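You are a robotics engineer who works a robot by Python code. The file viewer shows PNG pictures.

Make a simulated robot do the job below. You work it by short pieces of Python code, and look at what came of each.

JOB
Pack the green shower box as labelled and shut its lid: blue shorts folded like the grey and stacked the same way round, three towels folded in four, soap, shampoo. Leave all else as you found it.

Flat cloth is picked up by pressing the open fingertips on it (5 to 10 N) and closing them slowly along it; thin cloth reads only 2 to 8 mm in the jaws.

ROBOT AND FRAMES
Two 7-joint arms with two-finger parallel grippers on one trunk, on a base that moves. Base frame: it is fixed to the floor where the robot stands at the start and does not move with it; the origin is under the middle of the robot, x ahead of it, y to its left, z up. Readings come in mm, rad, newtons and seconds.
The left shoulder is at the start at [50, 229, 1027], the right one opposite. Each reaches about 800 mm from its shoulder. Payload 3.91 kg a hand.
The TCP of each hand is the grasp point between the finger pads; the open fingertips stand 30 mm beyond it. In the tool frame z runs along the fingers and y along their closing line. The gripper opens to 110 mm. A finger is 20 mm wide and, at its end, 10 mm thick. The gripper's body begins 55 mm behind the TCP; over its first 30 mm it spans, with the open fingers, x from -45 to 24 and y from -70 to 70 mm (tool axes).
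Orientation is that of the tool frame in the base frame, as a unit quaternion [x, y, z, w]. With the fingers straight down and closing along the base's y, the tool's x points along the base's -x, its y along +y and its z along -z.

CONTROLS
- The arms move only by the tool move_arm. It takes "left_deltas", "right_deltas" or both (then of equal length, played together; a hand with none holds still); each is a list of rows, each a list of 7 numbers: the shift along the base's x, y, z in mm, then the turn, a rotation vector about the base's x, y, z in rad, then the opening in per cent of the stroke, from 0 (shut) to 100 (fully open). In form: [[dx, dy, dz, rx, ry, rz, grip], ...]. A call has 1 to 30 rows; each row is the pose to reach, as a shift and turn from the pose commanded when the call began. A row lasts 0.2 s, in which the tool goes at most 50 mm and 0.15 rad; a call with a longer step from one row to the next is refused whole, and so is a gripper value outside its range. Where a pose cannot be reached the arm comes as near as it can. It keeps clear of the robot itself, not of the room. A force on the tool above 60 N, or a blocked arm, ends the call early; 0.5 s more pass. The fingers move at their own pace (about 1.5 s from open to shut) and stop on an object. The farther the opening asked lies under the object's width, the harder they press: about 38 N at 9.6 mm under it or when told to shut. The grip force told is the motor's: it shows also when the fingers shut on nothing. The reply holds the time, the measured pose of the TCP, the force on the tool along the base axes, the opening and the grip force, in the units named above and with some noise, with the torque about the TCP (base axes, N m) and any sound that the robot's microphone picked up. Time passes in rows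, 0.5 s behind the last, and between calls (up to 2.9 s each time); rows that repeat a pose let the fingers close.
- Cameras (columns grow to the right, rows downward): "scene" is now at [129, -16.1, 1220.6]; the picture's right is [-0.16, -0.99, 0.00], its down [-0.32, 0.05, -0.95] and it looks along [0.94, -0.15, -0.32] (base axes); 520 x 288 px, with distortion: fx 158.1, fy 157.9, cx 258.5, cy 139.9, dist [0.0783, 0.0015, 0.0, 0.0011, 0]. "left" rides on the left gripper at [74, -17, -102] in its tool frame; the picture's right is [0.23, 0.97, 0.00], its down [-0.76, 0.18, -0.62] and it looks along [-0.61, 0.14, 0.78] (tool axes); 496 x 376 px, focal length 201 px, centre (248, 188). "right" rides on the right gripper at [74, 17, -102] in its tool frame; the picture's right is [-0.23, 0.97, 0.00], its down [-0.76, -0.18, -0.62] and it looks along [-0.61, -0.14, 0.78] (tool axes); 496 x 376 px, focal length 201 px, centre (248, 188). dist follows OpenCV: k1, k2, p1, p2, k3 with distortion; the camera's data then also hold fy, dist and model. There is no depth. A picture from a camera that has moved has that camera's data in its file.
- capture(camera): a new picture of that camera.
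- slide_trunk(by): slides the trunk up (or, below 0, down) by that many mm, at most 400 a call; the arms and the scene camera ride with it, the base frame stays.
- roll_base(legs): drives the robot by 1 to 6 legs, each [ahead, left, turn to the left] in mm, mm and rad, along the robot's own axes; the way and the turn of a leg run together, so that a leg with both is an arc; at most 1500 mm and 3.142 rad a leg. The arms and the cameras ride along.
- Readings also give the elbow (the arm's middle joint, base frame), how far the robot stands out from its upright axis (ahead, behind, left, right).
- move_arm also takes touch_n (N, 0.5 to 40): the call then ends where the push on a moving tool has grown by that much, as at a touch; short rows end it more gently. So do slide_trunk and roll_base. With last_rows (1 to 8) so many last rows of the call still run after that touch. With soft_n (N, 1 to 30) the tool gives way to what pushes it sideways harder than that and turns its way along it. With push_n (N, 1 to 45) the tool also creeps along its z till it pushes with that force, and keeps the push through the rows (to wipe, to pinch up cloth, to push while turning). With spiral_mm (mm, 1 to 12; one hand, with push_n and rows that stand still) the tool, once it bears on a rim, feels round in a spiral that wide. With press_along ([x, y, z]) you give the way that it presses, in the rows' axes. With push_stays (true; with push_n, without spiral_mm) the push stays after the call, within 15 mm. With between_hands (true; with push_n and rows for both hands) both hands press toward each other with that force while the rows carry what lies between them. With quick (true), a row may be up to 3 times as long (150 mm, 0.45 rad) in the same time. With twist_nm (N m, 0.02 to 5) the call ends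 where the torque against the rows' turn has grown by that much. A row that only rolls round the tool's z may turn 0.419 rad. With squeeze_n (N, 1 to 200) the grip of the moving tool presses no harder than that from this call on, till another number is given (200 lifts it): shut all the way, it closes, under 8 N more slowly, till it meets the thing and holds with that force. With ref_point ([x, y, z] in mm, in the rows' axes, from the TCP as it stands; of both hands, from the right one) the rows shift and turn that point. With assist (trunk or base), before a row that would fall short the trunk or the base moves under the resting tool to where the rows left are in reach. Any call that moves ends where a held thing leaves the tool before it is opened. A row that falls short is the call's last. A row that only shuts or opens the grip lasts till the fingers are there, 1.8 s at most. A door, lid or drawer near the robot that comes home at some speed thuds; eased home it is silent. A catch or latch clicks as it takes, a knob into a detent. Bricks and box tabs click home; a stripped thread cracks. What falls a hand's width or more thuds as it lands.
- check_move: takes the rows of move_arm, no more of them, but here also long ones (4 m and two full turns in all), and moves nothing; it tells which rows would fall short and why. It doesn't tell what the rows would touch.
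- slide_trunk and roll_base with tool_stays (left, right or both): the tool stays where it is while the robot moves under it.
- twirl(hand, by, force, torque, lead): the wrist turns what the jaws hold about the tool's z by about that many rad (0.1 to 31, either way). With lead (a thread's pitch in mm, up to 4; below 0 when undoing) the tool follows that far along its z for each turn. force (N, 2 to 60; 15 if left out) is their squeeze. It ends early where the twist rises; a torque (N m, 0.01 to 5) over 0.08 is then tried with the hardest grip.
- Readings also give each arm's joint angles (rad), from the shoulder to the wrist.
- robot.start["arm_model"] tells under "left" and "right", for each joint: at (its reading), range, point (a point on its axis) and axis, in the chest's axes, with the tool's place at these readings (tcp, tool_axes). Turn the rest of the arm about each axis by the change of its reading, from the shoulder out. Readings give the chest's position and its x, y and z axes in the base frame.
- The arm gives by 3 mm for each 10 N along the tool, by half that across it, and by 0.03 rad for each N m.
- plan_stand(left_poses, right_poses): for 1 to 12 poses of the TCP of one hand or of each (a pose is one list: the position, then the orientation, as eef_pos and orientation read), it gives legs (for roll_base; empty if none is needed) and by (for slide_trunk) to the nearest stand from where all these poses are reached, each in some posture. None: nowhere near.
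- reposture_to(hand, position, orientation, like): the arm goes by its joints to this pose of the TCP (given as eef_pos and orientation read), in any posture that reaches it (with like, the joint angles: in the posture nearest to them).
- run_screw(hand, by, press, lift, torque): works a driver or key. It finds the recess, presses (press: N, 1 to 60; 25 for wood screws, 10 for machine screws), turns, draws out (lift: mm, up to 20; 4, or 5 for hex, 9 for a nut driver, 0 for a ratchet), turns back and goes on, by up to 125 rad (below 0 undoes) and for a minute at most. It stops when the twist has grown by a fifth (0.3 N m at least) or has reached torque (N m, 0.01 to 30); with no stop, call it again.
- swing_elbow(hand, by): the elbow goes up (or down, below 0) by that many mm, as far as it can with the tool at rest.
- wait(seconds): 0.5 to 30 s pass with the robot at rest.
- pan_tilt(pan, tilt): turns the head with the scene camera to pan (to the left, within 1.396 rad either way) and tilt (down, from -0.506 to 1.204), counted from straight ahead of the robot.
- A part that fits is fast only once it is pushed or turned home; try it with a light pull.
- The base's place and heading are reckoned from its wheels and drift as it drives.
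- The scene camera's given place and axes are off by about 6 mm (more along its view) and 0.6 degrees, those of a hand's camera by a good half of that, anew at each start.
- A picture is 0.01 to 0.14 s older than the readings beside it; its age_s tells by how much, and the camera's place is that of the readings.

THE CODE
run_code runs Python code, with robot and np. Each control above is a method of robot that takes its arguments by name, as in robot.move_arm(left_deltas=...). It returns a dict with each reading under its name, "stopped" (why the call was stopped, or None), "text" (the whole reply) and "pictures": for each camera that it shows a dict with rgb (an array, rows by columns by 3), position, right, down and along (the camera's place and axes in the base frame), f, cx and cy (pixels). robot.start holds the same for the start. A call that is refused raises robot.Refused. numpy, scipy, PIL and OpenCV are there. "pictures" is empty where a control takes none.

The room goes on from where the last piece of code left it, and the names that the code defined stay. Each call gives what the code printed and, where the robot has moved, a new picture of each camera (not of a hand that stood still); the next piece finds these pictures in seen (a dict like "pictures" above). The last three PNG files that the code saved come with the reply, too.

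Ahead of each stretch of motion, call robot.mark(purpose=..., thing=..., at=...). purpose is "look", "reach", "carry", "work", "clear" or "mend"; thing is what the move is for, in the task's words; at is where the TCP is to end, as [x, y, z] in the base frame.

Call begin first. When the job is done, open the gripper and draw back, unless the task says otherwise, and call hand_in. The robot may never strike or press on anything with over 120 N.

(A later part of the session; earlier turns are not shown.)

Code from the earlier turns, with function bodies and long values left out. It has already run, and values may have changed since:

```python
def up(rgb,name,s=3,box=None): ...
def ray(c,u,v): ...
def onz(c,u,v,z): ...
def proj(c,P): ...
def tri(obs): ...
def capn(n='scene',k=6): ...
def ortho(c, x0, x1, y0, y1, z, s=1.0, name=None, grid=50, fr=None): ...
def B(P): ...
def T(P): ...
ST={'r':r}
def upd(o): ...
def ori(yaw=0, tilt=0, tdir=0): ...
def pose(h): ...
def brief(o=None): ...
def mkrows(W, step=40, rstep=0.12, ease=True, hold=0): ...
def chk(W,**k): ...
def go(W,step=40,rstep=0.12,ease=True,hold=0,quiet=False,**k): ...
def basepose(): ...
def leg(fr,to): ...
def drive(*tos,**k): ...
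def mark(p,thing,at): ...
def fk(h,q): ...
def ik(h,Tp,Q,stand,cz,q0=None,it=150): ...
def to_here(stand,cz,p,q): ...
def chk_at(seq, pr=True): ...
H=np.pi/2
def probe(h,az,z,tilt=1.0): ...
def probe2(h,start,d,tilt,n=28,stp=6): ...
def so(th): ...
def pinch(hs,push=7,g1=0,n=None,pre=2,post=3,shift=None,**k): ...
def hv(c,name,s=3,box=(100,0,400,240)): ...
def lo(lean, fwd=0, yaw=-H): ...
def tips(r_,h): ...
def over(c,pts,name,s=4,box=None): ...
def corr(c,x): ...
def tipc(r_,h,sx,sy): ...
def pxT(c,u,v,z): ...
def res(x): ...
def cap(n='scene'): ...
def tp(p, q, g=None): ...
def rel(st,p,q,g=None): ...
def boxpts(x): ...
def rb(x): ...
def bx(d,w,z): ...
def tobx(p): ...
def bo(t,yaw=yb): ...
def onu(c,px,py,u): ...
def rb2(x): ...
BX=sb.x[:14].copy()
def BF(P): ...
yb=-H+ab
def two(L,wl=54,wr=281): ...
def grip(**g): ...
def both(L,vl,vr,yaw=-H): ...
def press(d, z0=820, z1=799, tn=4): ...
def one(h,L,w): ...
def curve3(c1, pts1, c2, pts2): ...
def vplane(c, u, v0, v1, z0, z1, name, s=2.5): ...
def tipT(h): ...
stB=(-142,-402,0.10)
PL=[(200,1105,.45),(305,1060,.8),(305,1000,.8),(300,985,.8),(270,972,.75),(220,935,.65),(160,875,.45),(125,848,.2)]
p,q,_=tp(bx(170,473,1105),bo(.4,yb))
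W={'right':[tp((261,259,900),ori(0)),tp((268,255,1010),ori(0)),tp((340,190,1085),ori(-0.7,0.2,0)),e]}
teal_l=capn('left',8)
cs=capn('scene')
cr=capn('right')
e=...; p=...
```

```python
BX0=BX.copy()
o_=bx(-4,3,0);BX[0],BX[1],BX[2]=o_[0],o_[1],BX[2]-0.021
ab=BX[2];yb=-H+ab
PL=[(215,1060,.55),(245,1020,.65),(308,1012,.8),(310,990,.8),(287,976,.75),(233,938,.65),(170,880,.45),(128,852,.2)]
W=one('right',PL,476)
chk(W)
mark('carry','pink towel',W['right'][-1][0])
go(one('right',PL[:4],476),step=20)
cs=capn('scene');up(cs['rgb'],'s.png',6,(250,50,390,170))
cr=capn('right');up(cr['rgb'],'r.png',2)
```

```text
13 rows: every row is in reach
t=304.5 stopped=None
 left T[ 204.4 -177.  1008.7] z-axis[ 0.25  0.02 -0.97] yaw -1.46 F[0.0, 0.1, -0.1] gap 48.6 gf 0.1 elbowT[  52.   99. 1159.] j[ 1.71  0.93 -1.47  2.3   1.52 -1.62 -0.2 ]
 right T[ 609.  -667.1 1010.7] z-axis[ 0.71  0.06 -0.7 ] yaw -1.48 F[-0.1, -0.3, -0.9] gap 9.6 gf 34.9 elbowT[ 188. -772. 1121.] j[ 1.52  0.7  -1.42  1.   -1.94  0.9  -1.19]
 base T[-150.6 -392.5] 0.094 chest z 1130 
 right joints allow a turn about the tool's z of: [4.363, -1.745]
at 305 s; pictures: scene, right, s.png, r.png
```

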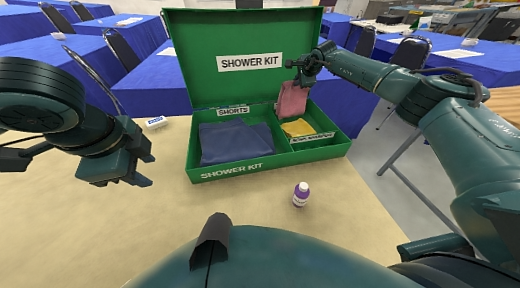

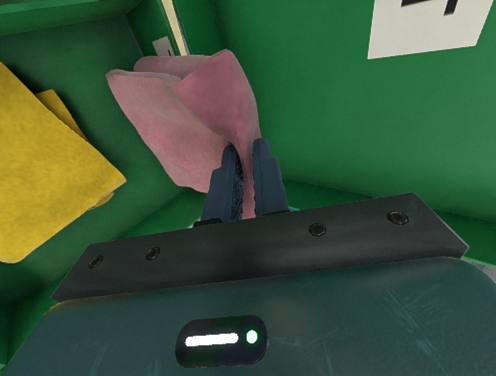

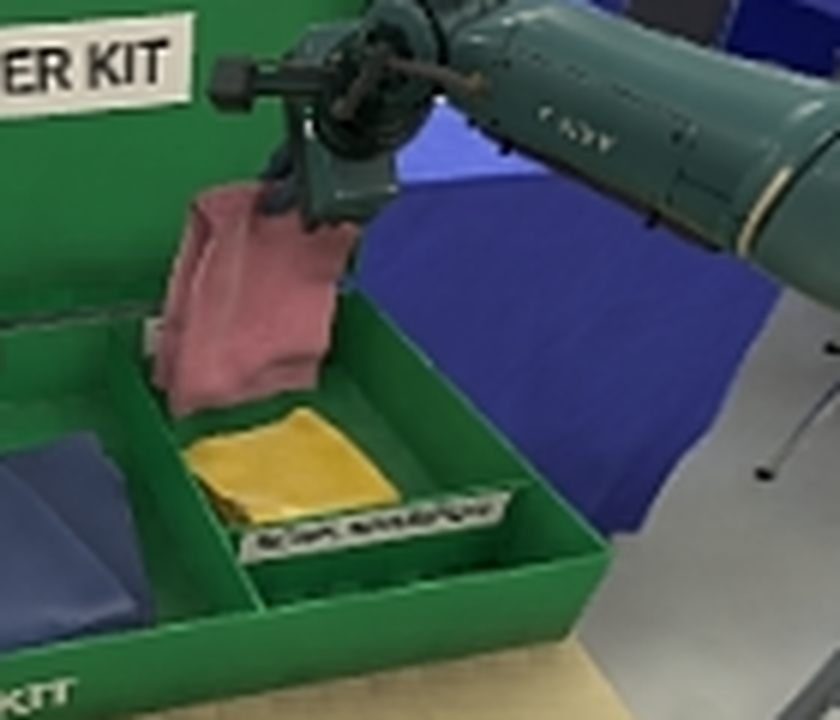

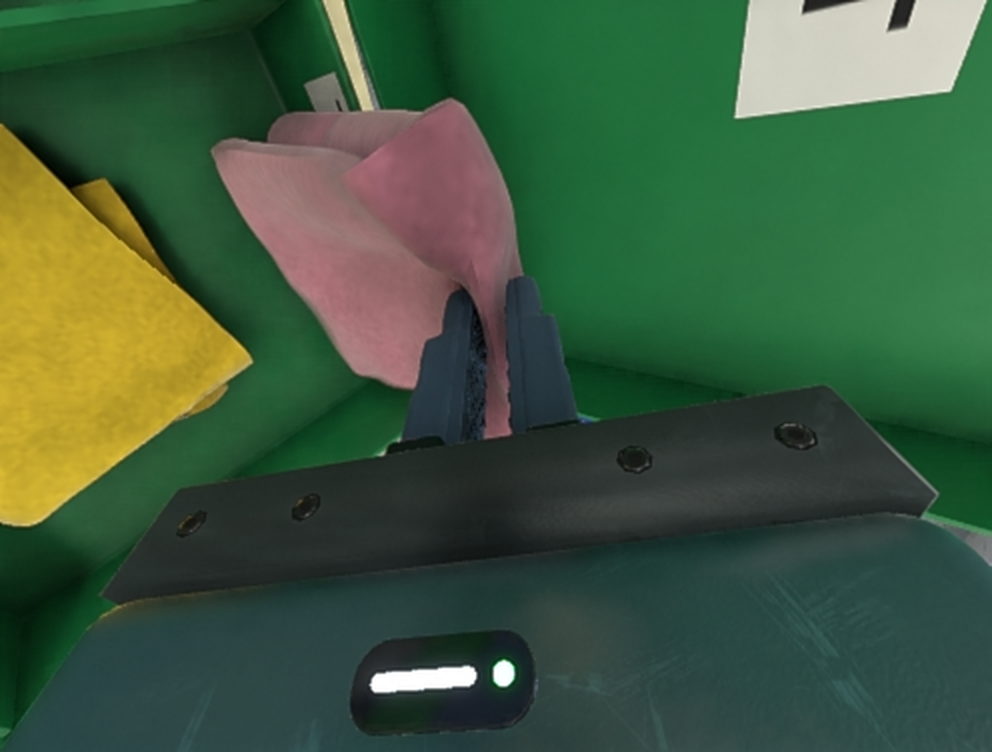

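```python
for px in [(215,150),(262,240),(300,292),(355,372),(415,388),(270,130)]:
    print(px,tobx(T(onz(cr,px[0]/2,px[1]/2,810))))
for px in [(175,415),(250,403),(318,388)]:
    print(px,tobx(T(onz(cs,250+px[0]/6,50+px[1]/6,810))))
p,e=tri([(cs,250+175/6,50+415/6),(cr,215/2,150/2)]);print(tobx(T(p)),p[2],e)
p,e=tri([(cs,250+318/6,50+388/6),(cr,415/2,388/2)]);print(tobx(T(p)),p[2],e)
print(tobx(tipT('right')),tipT('right')[2])
ortho(cr,50,360,-600,-350,812,3,'ro.png',50,BF)
```

```text
(215, 150) [293.93088135 411.6688848 ]
(262, 240) [290.89826161 460.31137252]
(300, 292) [294.77954758 497.8899067 ]
(355, 372) [300.21191218 571.55990961]
(415, 388) [339.78092665 619.50348386]
(270, 130) [326.1509105  410.30382511]
(175, 415) [287.23768103 407.73929685]
(250, 403) [289.5881362  476.80108766]
(318, 388) [297.55693855 543.42157694]
[295.56966826 411.48622668] 803.4 [0.3, 0.3]
[340.78097311 594.82838745] 793.6 [29.6, 29.6]
[309.74839102 475.74213055] 989.7595578990956
at 305 s; pictures: ro.png
```

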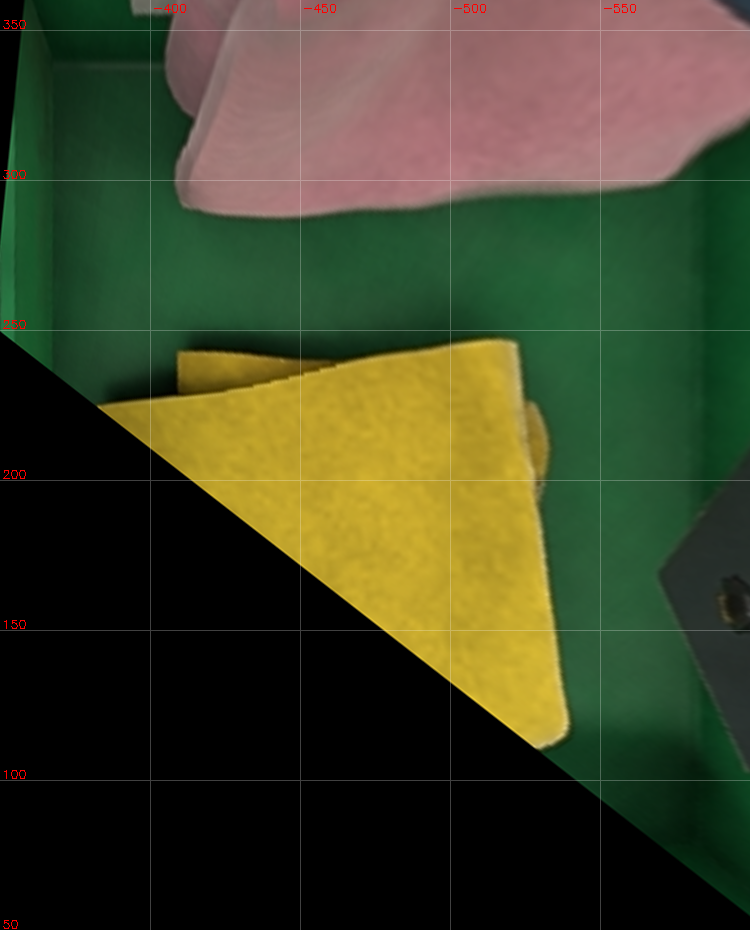

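```python
PL=[(268,982,.72),(215,935,.6),(158,880,.4),(120,850,.15)]
go(one('right',PL,477),step=18)
cs=capn('scene');up(cs['rgb'],'s.png',6,(250,60,390,180))
cr=capn('right');up(cr['rgb'],'r.png',2)
ortho(cr,50,360,-600,-350,830,3,'ro.png',50,BF)
```

```text
t=308.9 stopped=None
 left T[ 204.3 -176.8 1008.7] z-axis[ 0.25  0.02 -0.97] yaw -1.46 F[0.0, 0.1, 0.0] gap 48.6 gf 0.1 elbowT[  52.   99. 1159.] j[ 1.7   0.93 -1.47  2.3   1.52 -1.62 -0.2 ]
 right T[ 437.4 -682.6  880.5] z-axis[ 0.15  0.01 -0.99] yaw -1.49 F[0.8, -0.1, 0.8] gap 9.0 gf 32.9 elbowT[ 146. -826. 1100.] j[ 1.42  0.92 -1.54  1.38 -1.72  1.33 -1.08]
 base T[-150.6 -392.5] 0.094 chest z 1130 
 right joints allow a turn about the tool's z of: [4.014, -1.92]
at 309 s; pictures: scene, right, s.png, r.png, ro.png
```

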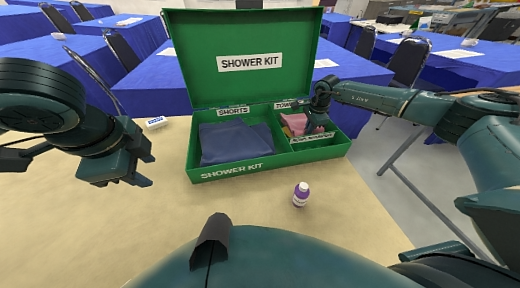

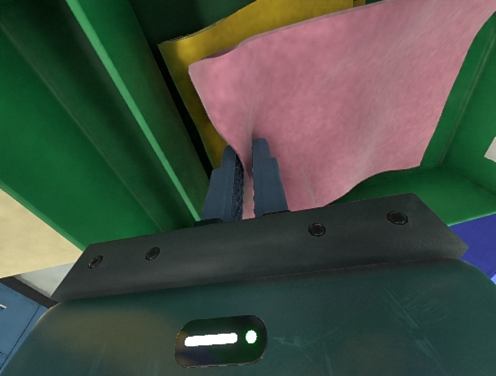

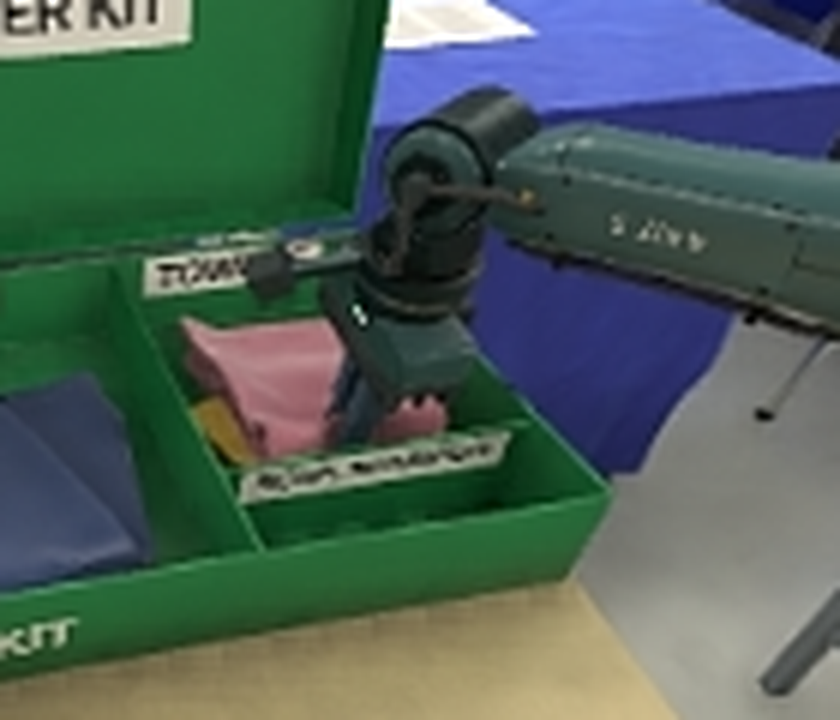

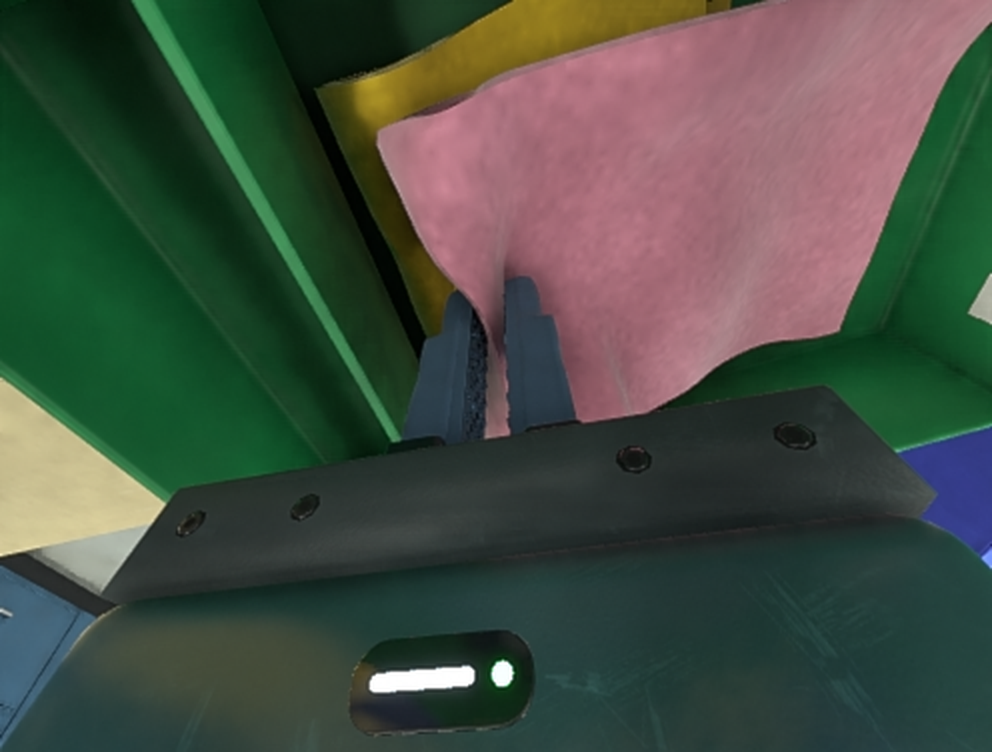

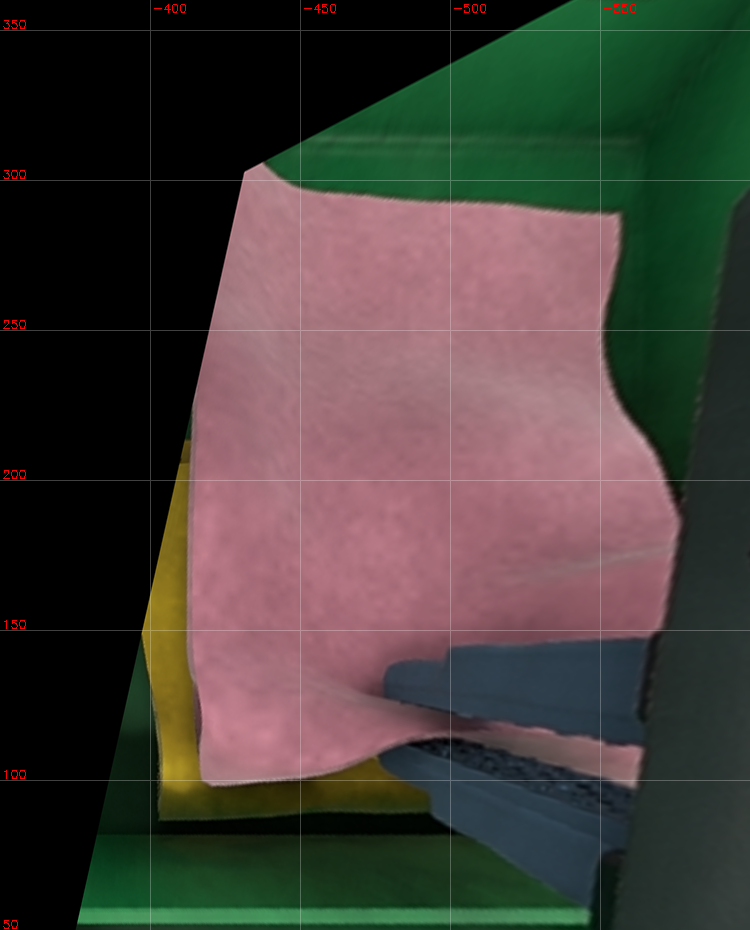

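```python
mark('clear','pink towel',tp(bx(170,490,990),bo(.2,yb))[0])
grip(right=24)
go({'right':[tp(bx(119,477,895),bo(.15,yb),26),tp(bx(170,490,990),bo(.2,yb),40)]},step=30)
cs=capn('scene');up(cs['rgb'],'s.png',8,(260,85,360,165))
cr=capn('right');up(cr['rgb'],'r.png',2)
ortho(cr,50,360,-600,-350,835,3,'ro.png',50,BF)
```

```text
t=311.5 stopped=None
 left T[ 204.3 -176.9 1008.8] z-axis[ 0.25  0.02 -0.97] yaw -1.46 F[0.0, 0.1, -0.2] gap 48.6 gf 0.1 elbowT[  52.   99. 1159.] j[ 1.7   0.93 -1.47  2.3   1.52 -1.62 -0.2 ]
 right T[ 486.  -691.3 1019.9] z-axis[ 0.19  0.01 -0.98] yaw -1.49 F[-0.2, -0.4, -0.3] gap 42.6 gf 0.1 elbowT[ 173. -795. 1151.] j[ 1.65  0.79 -1.45  1.11 -1.66  1.58 -1.24]
 base T[-150.6 -392.5] 0.094 chest z 1130 
 right joints allow a turn about the tool's z of: [4.189, -1.745]
at 312 s; pictures: scene, right, s.png, r.png, ro.png
```

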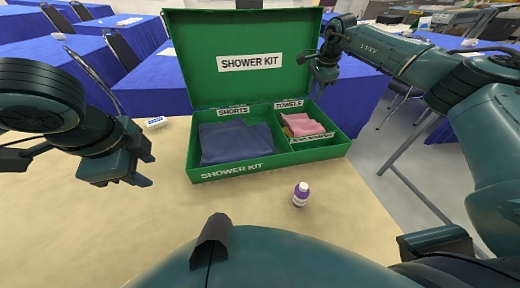

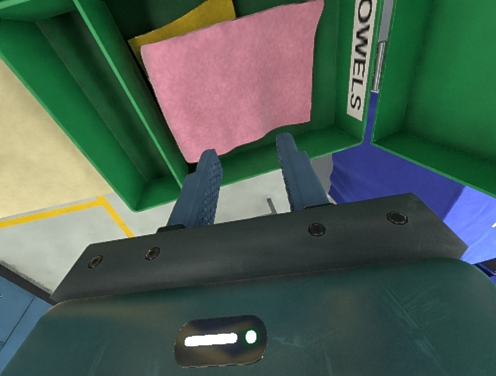

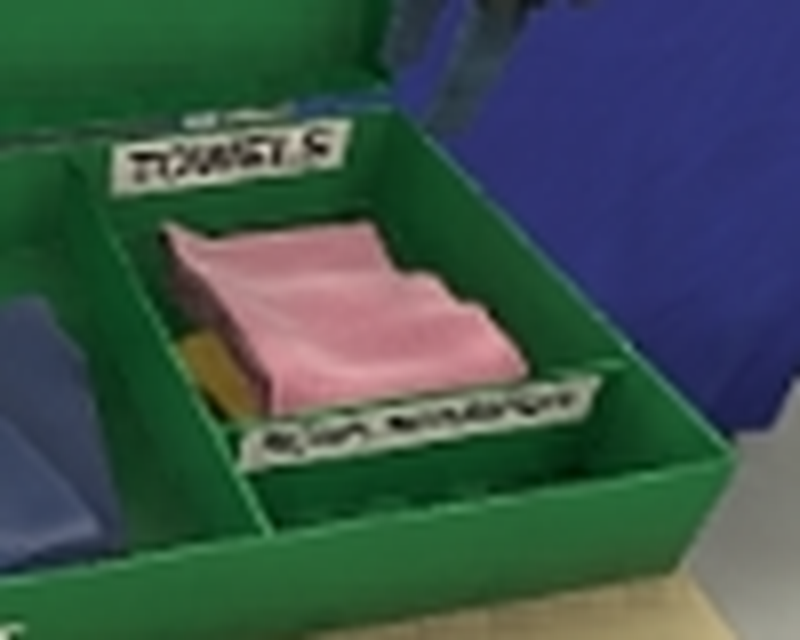

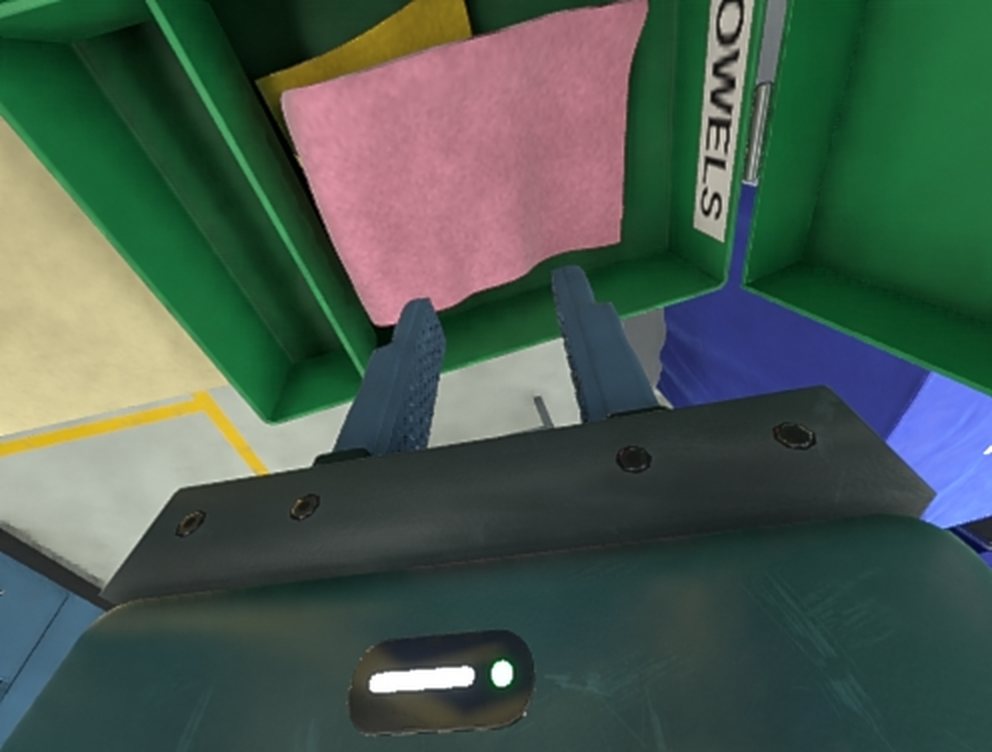

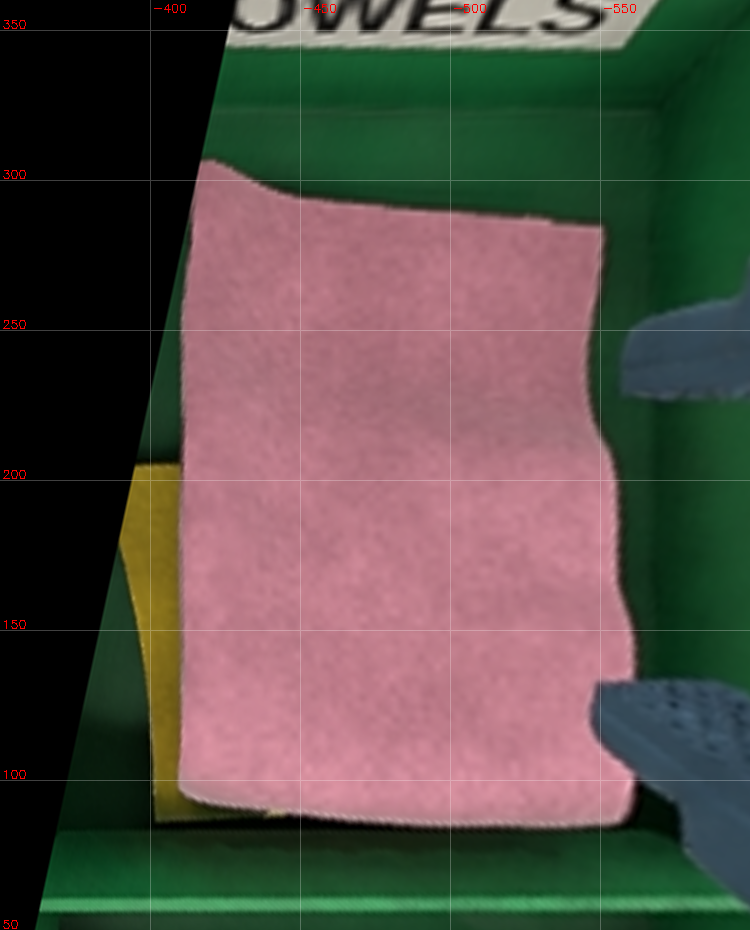

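```python
cs=capn('scene',16);up(cs['rgb'],'s.png',14,(272,103,332,145))
for nm,a,b in [('far-left',(163,222),(648,2)),('far-right',(374,222),(620,242)),('near-left',(275,385),(283,92)),('near-right',(527,368),(380,326))]:
    p,e=tri([(cs,260+a[0]/8,85+a[1]/8),(cr,b[0]/2,b[1]/2)]);print(nm,tobx(T(p)),p[2],e)
up(capn('left',8)['rgb'],'l.png',2)
```

```text
far-left [307.07135714 418.14063521] 835.2 [0.1, 0.1]
far-right [288.9631821  556.45865282] 826.0 [0.5, 0.5]
near-left [106.01559245 409.35260454] 867.7 [1.9, 1.9]
near-right [ 97.03107469 545.19294627] 862.0 [1.7, 1.7]
at 312 s; pictures: s.png, l.png
```

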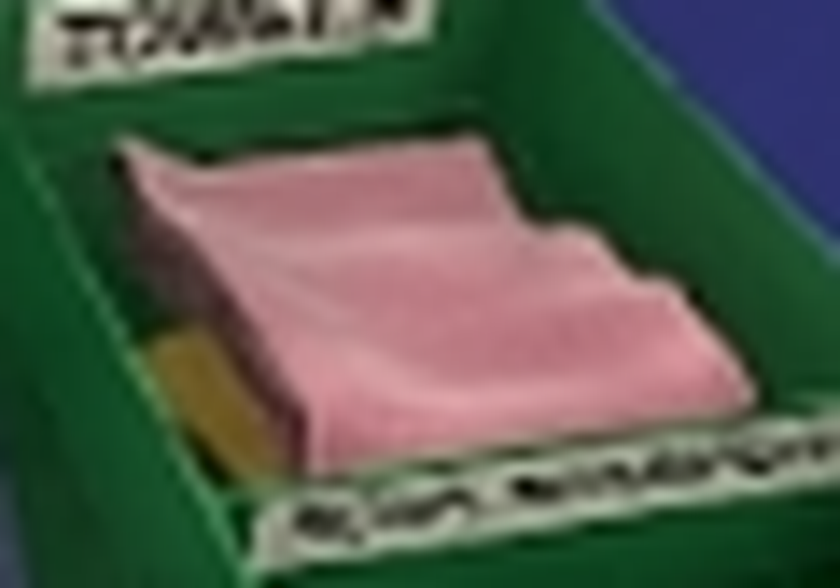

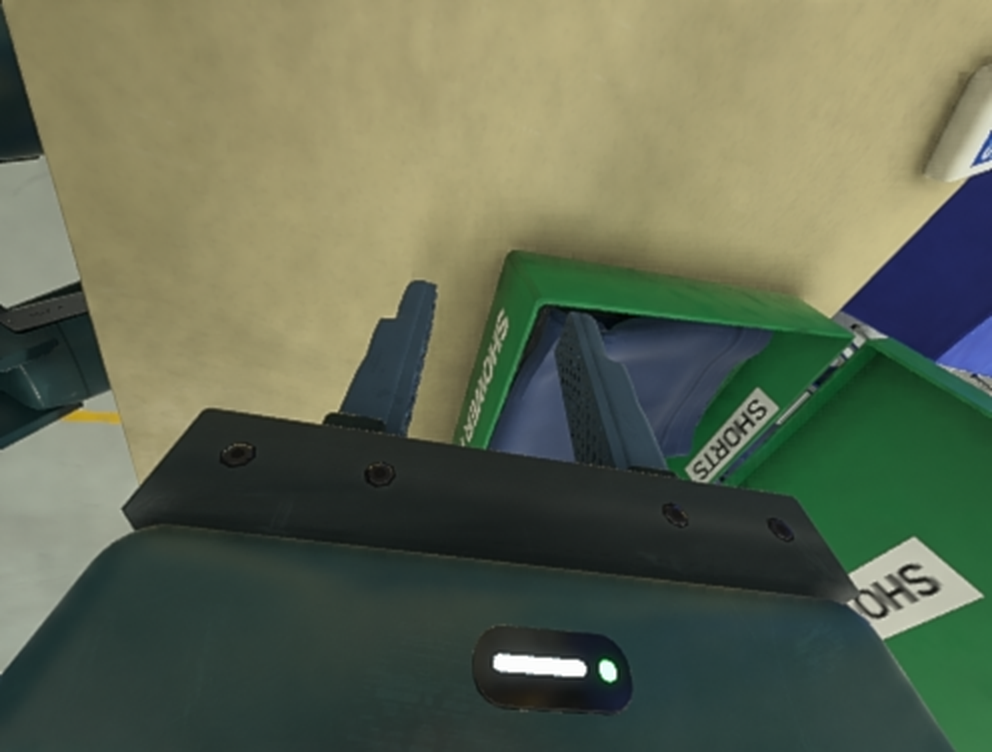

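```python
up(teal_l['rgb'],'l.png',6,(316,0,496,160))
ortho(teal_l,280,680,480,830,815,2.5,'lo.png',50,B)
```

```text
at 312 s; pictures: l.png, lo.png
```

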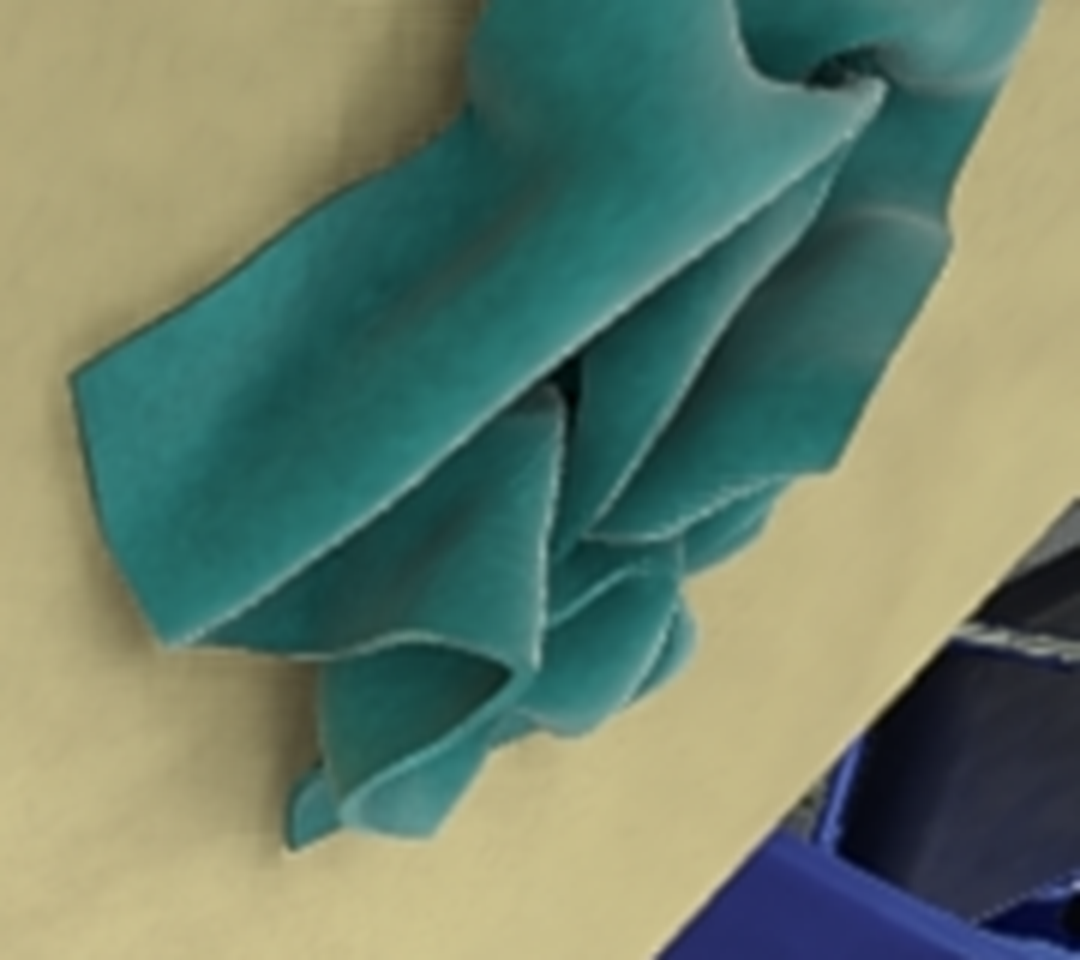

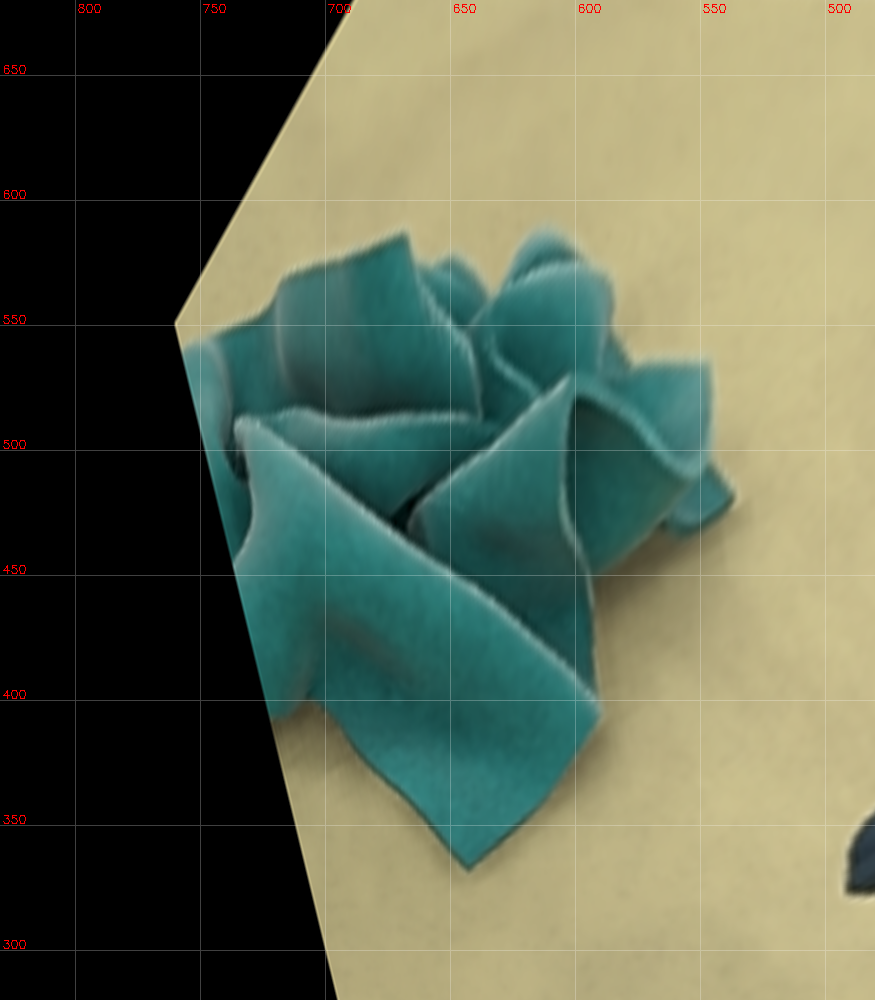

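```python
o=ST['r'];print({k:v for k,v in o.items() if k not in('pictures','text')})
P1=np.array([328,644.]);e2=np.array([.775,-.632]);e4=np.array([.72,.69])
c=P1+33*e2+19*e4
for st in [(-145,406,0.0),(-145,400,0.1),(-155,380,0.2)]:
  for t in (0,0.15,0.3,0.45):
    print(st,t,chk_at([(st,1128,{'right':tp((*c,806),ori(-H-0.683,t,0.888))[:2]})],pr=False)[:90])
```

```text
{'stopped': None, 'time_s': 311.5, 'left_eef_pos': [742.0, -330.4, 1008.8], 'left_orientation': [0.722, 0.68, 0.086, 0.094], 'left_contact_force': [0.0, 0.1, -0.2], 'left_torque': [0.0, -0.01, 0.0], 'left_finger_gap': 48.6, 'left_gripper_force': 0.1, 'left_joint angles': [1.705, 0.932, -1.473, 2.299, 1.515, -1.618, -0.199], 'left_elbow': [638.0, -33.0, 1159.1], 'right_eef_pos': [933.9, -884.6, 1019.9], 'right_orientation': [0.733, 0.673, 0.063, 0.071], 'right_contact_force': [-0.2, -0.4, -0.3], 'right_torque': [0.05, -0.03, -0.01], 'right_finger_gap': 42.6, 'right_gripper_force': 0.1, 'right_joint angles': [1.651, 0.792, -1.447, 1.112, -1.665, 1.578, -1.241], 'right_elbow': [607.9, -935.0, 1151.0], "right joints allow a turn about the tool's z of": [4.189, -1.745], 'trunk travel left (down, up)': [-350.0, 153.0], 'robot x, y, heading': [356.1, -483.8, -0.074], 'stands out': [650.0, 300.0, 520.0, 500.0], 'chest position': [357.8, -480.9, 1130.1], 'chest axes': [[0.9976, -0.0698, 0.0], [0.0698, 0.9976, 0.0], [0.0, 0.0, 1.0]], 'head pan, tilt': [-0.251, 0.75]}
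(-145, 406, 0.0) 0 right hand would fall short: row 1 (row 1: joint 2 at its end (1 is at the shoulder); shor
(-145, 406, 0.0) 0.15 right hand would fall short: row 1 (row 1: joint 2 at its end (1 is at the shoulder); shor
(-145, 406, 0.0) 0.3 right hand would fall short: row 1 (row 1: joint 2 at its end (1 is at the shoulder); shor
(-145, 406, 0.0) 0.45 right hand would fall short: row 1 (row 1: the arm would meet the other arm; short by 4.0 
(-145, 400, 0.1) 0 right hand would fall short: row 1 (row 1: joint 2 at its end (1 is at the shoulder); shor
(-145, 400, 0.1) 0.15 right hand would fall short: row 1 (row 1: joint 2 at its end (1 is at the shoulder); shor
(-145, 400, 0.1) 0.3 every row is in reach
(-145, 400, 0.1) 0.45 every row is in reach
(-155, 380, 0.2) 0 right hand would fall short: row 1 (row 1: joint 2 at its end (1 is at the shoulder); shor
(-155, 380, 0.2) 0.15 every row is in reach
(-155, 380, 0.2) 0.3 every row is in reach
(-155, 380, 0.2) 0.45 every row is in reach
at 312 s; pictures: scene
```

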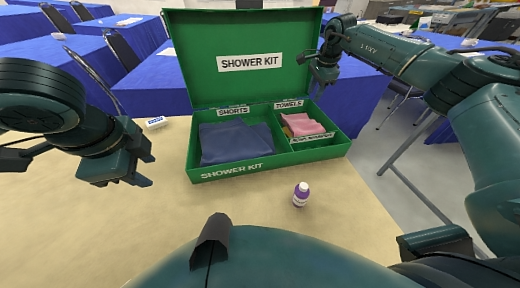

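```python
mark('reach','teal towel',[369,635,836])
stT=(-158,385,0.2)
drive(stT)
o=upd(robot.pan_tilt(pan=0.0,tilt=0.75))
cs=capn('scene',8);up(cs['rgb'],'s.png',2.5)
ortho(cs,-50,750,-250,850,804,1,'so.png',100,B)
cl=capn('left',8);ortho(cl,280,680,480,830,806,2.5,'lo.png',50,B)
```

```text
t=318.7 stopped=None
 left T[ 166.4  643.8 1008.8] z-axis[ 0.25  0.05 -0.97] yaw -1.36 F[-0.1, 0.0, 0.0] gap 48.6 gf 0.0 elbowT[ -13.  904. 1159.] j[ 1.7   0.93 -1.47  2.3   1.52 -1.62 -0.2 ]
 right T[ 498.3  160.5 1019.3] z-axis[ 0.19  0.03 -0.98] yaw -1.39 F[0.0, -0.2, -0.3] gap 42.6 gf 0.1 elbowT[ 196.   25. 1151.] j[ 1.65  0.79 -1.45  1.12 -1.67  1.58 -1.24]
 base T[-164.6  397.8] 0.197 chest z 1130
at 320 s; pictures: scene, right, left, s.png, so.png, lo.png
```

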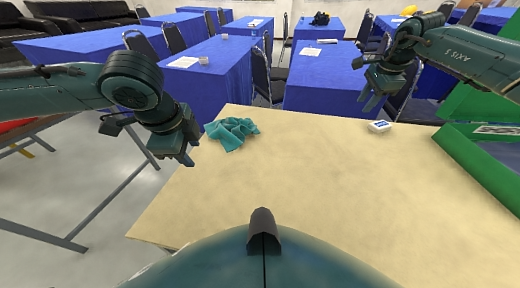

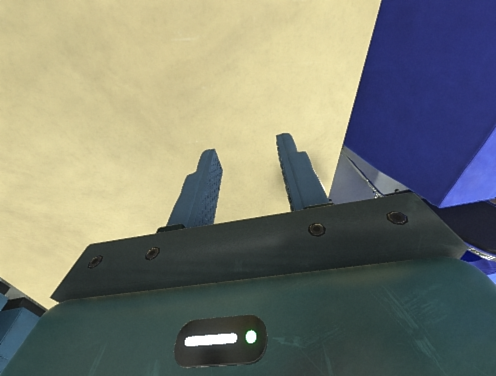

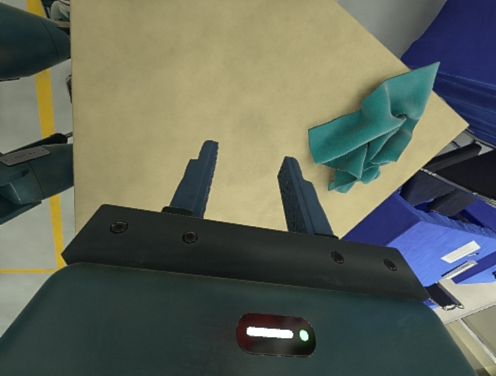

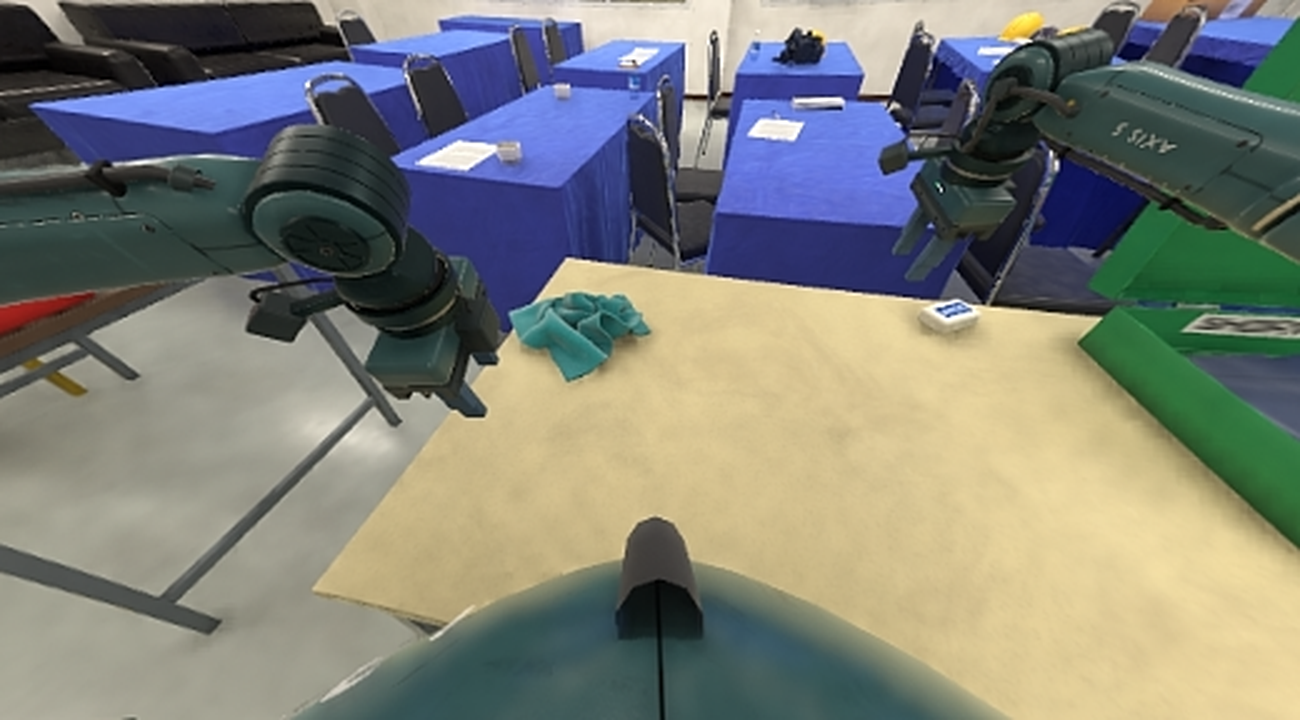

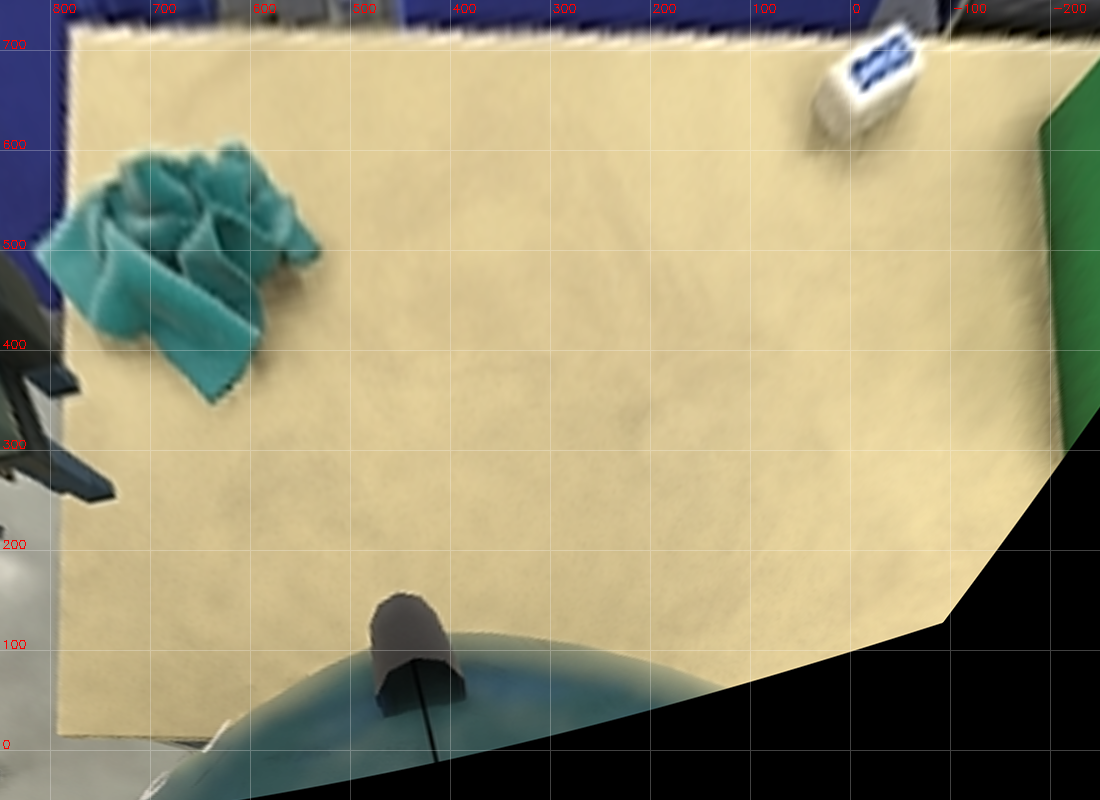

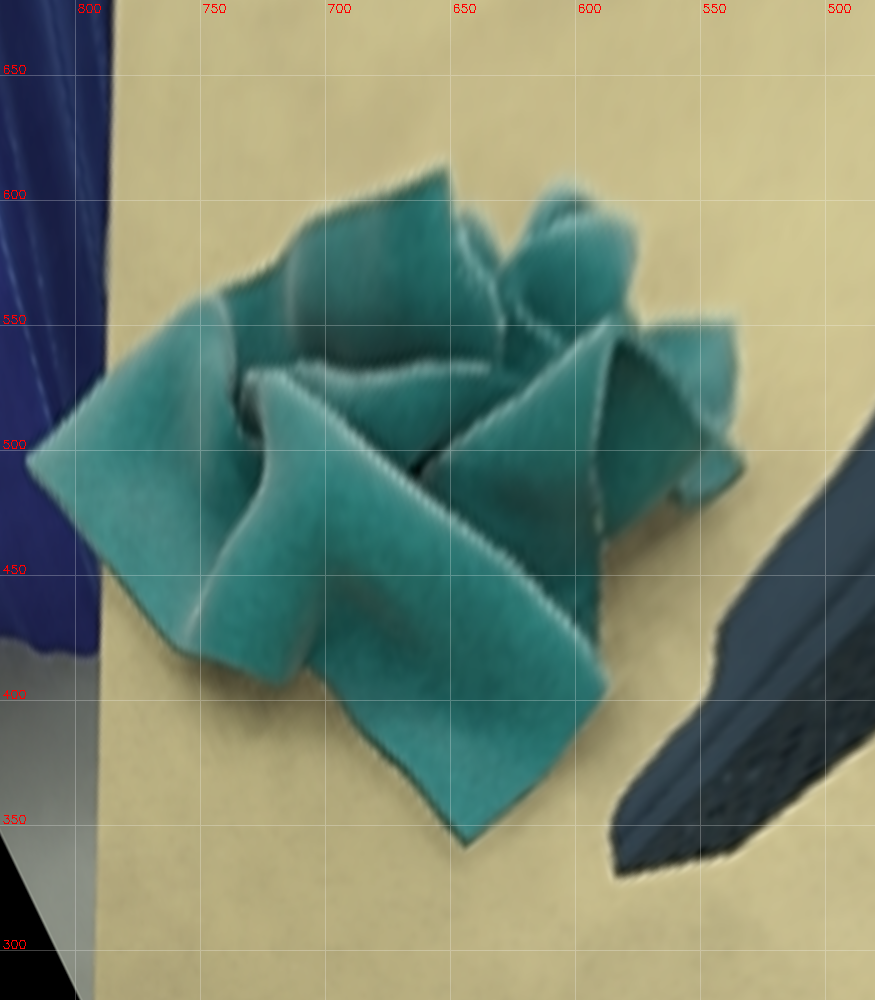

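```python
up(cs['rgb'],'s.png',14,(196,108,268,160))
up(cl['rgb'],'l.png',6,(296,50,456,210))
```

```text
at 320 s; pictures: s.png, l.png
```

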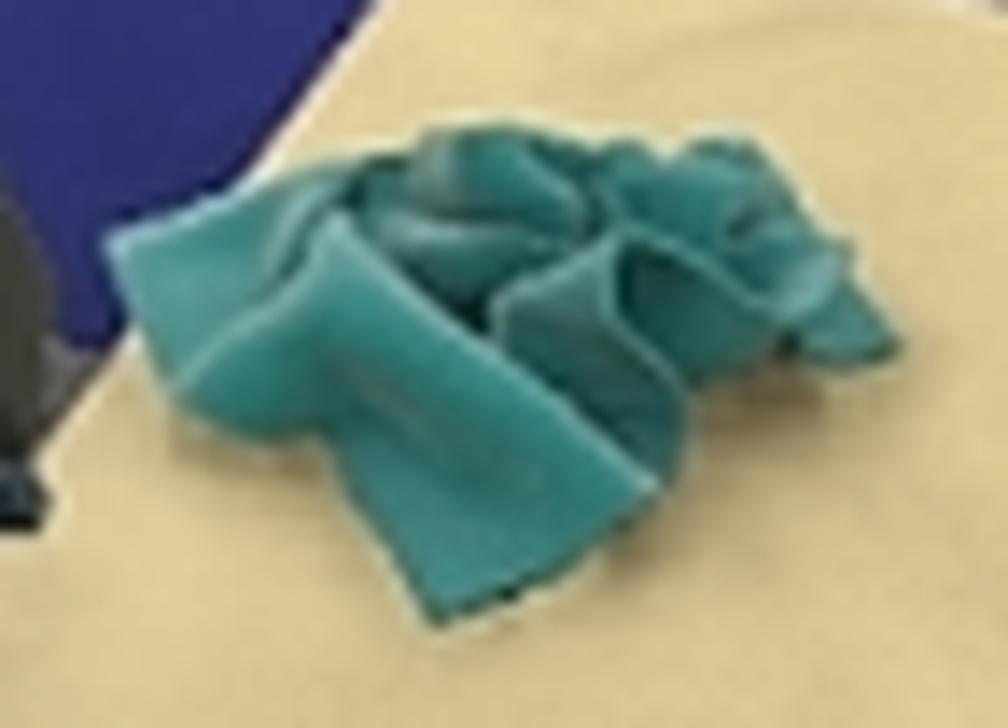

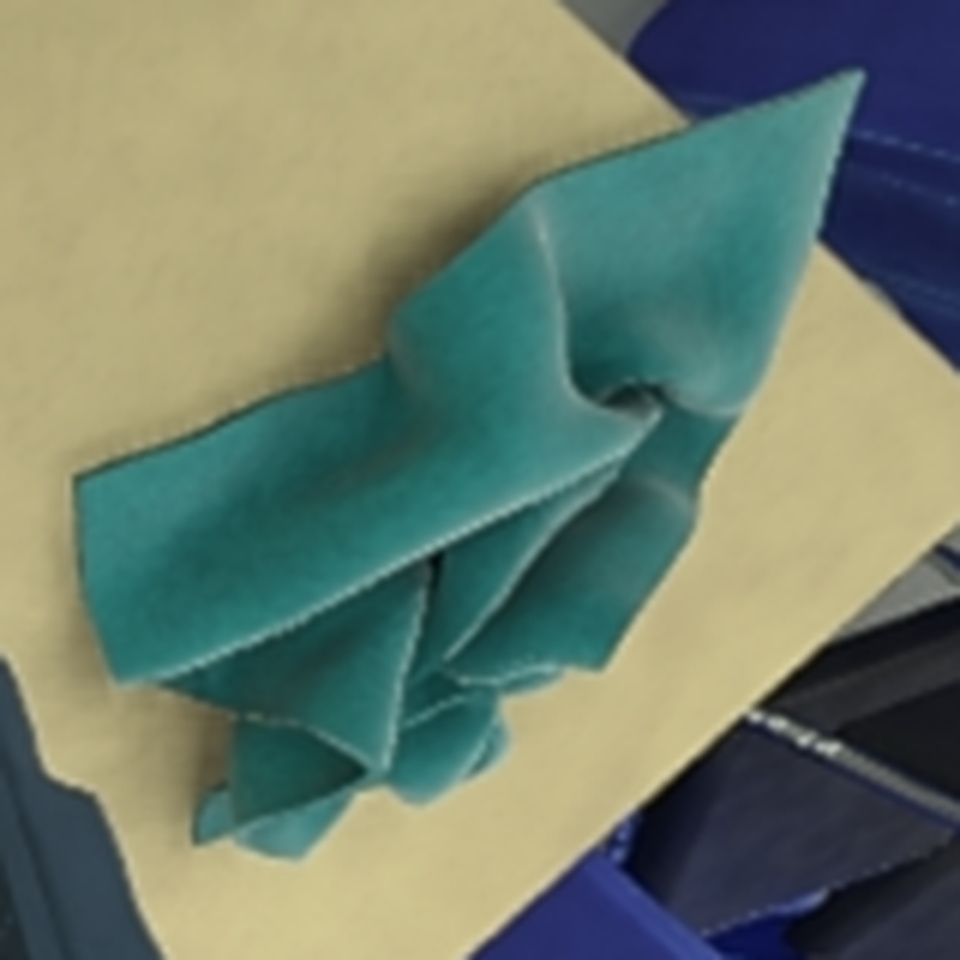

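```python
for nm,a,b in [('P1',(434,627),(74,478)),('P4',(103,243),(863,71)),('bump',(172,397),(533,186)),('pleat',(657,490),(116,685)),('P2',(900,348),(196,843)),('peak',(618,232),(380,772)),('top',(332,218),(660,408))]:
    p,e=tri([(cs,196+a[0]/14-.5,108+a[1]/14-.5),(cl,296+b[0]/6-.5,50+b[1]/6-.5)]);print(nm,T(p).round(1),e)
```

```text
P1 [350.3 641.6 797. ] [1.3, 1.3]
P4 [503.4 822.2 798.5] [1.3, 1.3]
bump [427.5 760.2 800.2] [0.6, 0.6]
pleat [405.3 587.5 810.3] [3.3, 3.3]
P2 [501.3 529.7 800.8] [1.6, 1.6]
peak [458.7 611.  869.2] [1.5, 1.5]
top [503.  731.1 823.8] [0.1, 0.1]
at 320 s; pictures: none, as the robot has not moved
```

```python
P1=np.array([343,644.]);e4=np.array([.735,.678]);e2=np.array([.678,-.735])
c=P1+35*e4+19*e2;q=ori(-H+0.745)
W={'left':[tp((300,650,930),ori(-H+0.6,0.08,0),45),tp((*c,860),q,45)]}
chk(W)
mark('reach','teal towel',[*c,837])
go(W,step=35)
cl=capn('left',4);im=ortho(cl,300,560,520,780,806,3.5,'lo.png',25,B)
```

```text
8 rows: every row is in reach
t=322.7 stopped=None
 left T[381.8 653.2 890.7] z-axis[ 0. -0. -1.] yaw -0.83 F[-0.3, 0.0, 0.1] gap 48.6 gf 0.0 elbowT[ 110.  782. 1102.] j[ 1.48  0.37 -1.57  1.08  1.51 -1.5  -0.32]
 right T[ 498.3  160.8 1019.3] z-axis[ 0.19  0.03 -0.98] yaw -1.39 F[0.0, 0.0, -0.3] gap 42.6 gf 0.1 elbowT[ 196.   25. 1151.] j[ 1.65  0.79 -1.45  1.12 -1.67  1.58 -1.24]
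 base T[-164.7  397.9] 0.197 chest z 1130 
 left joints allow a turn about the tool's z of: [2.618, -3.316]
at 323 s; pictures: scene, left, lo.png
```

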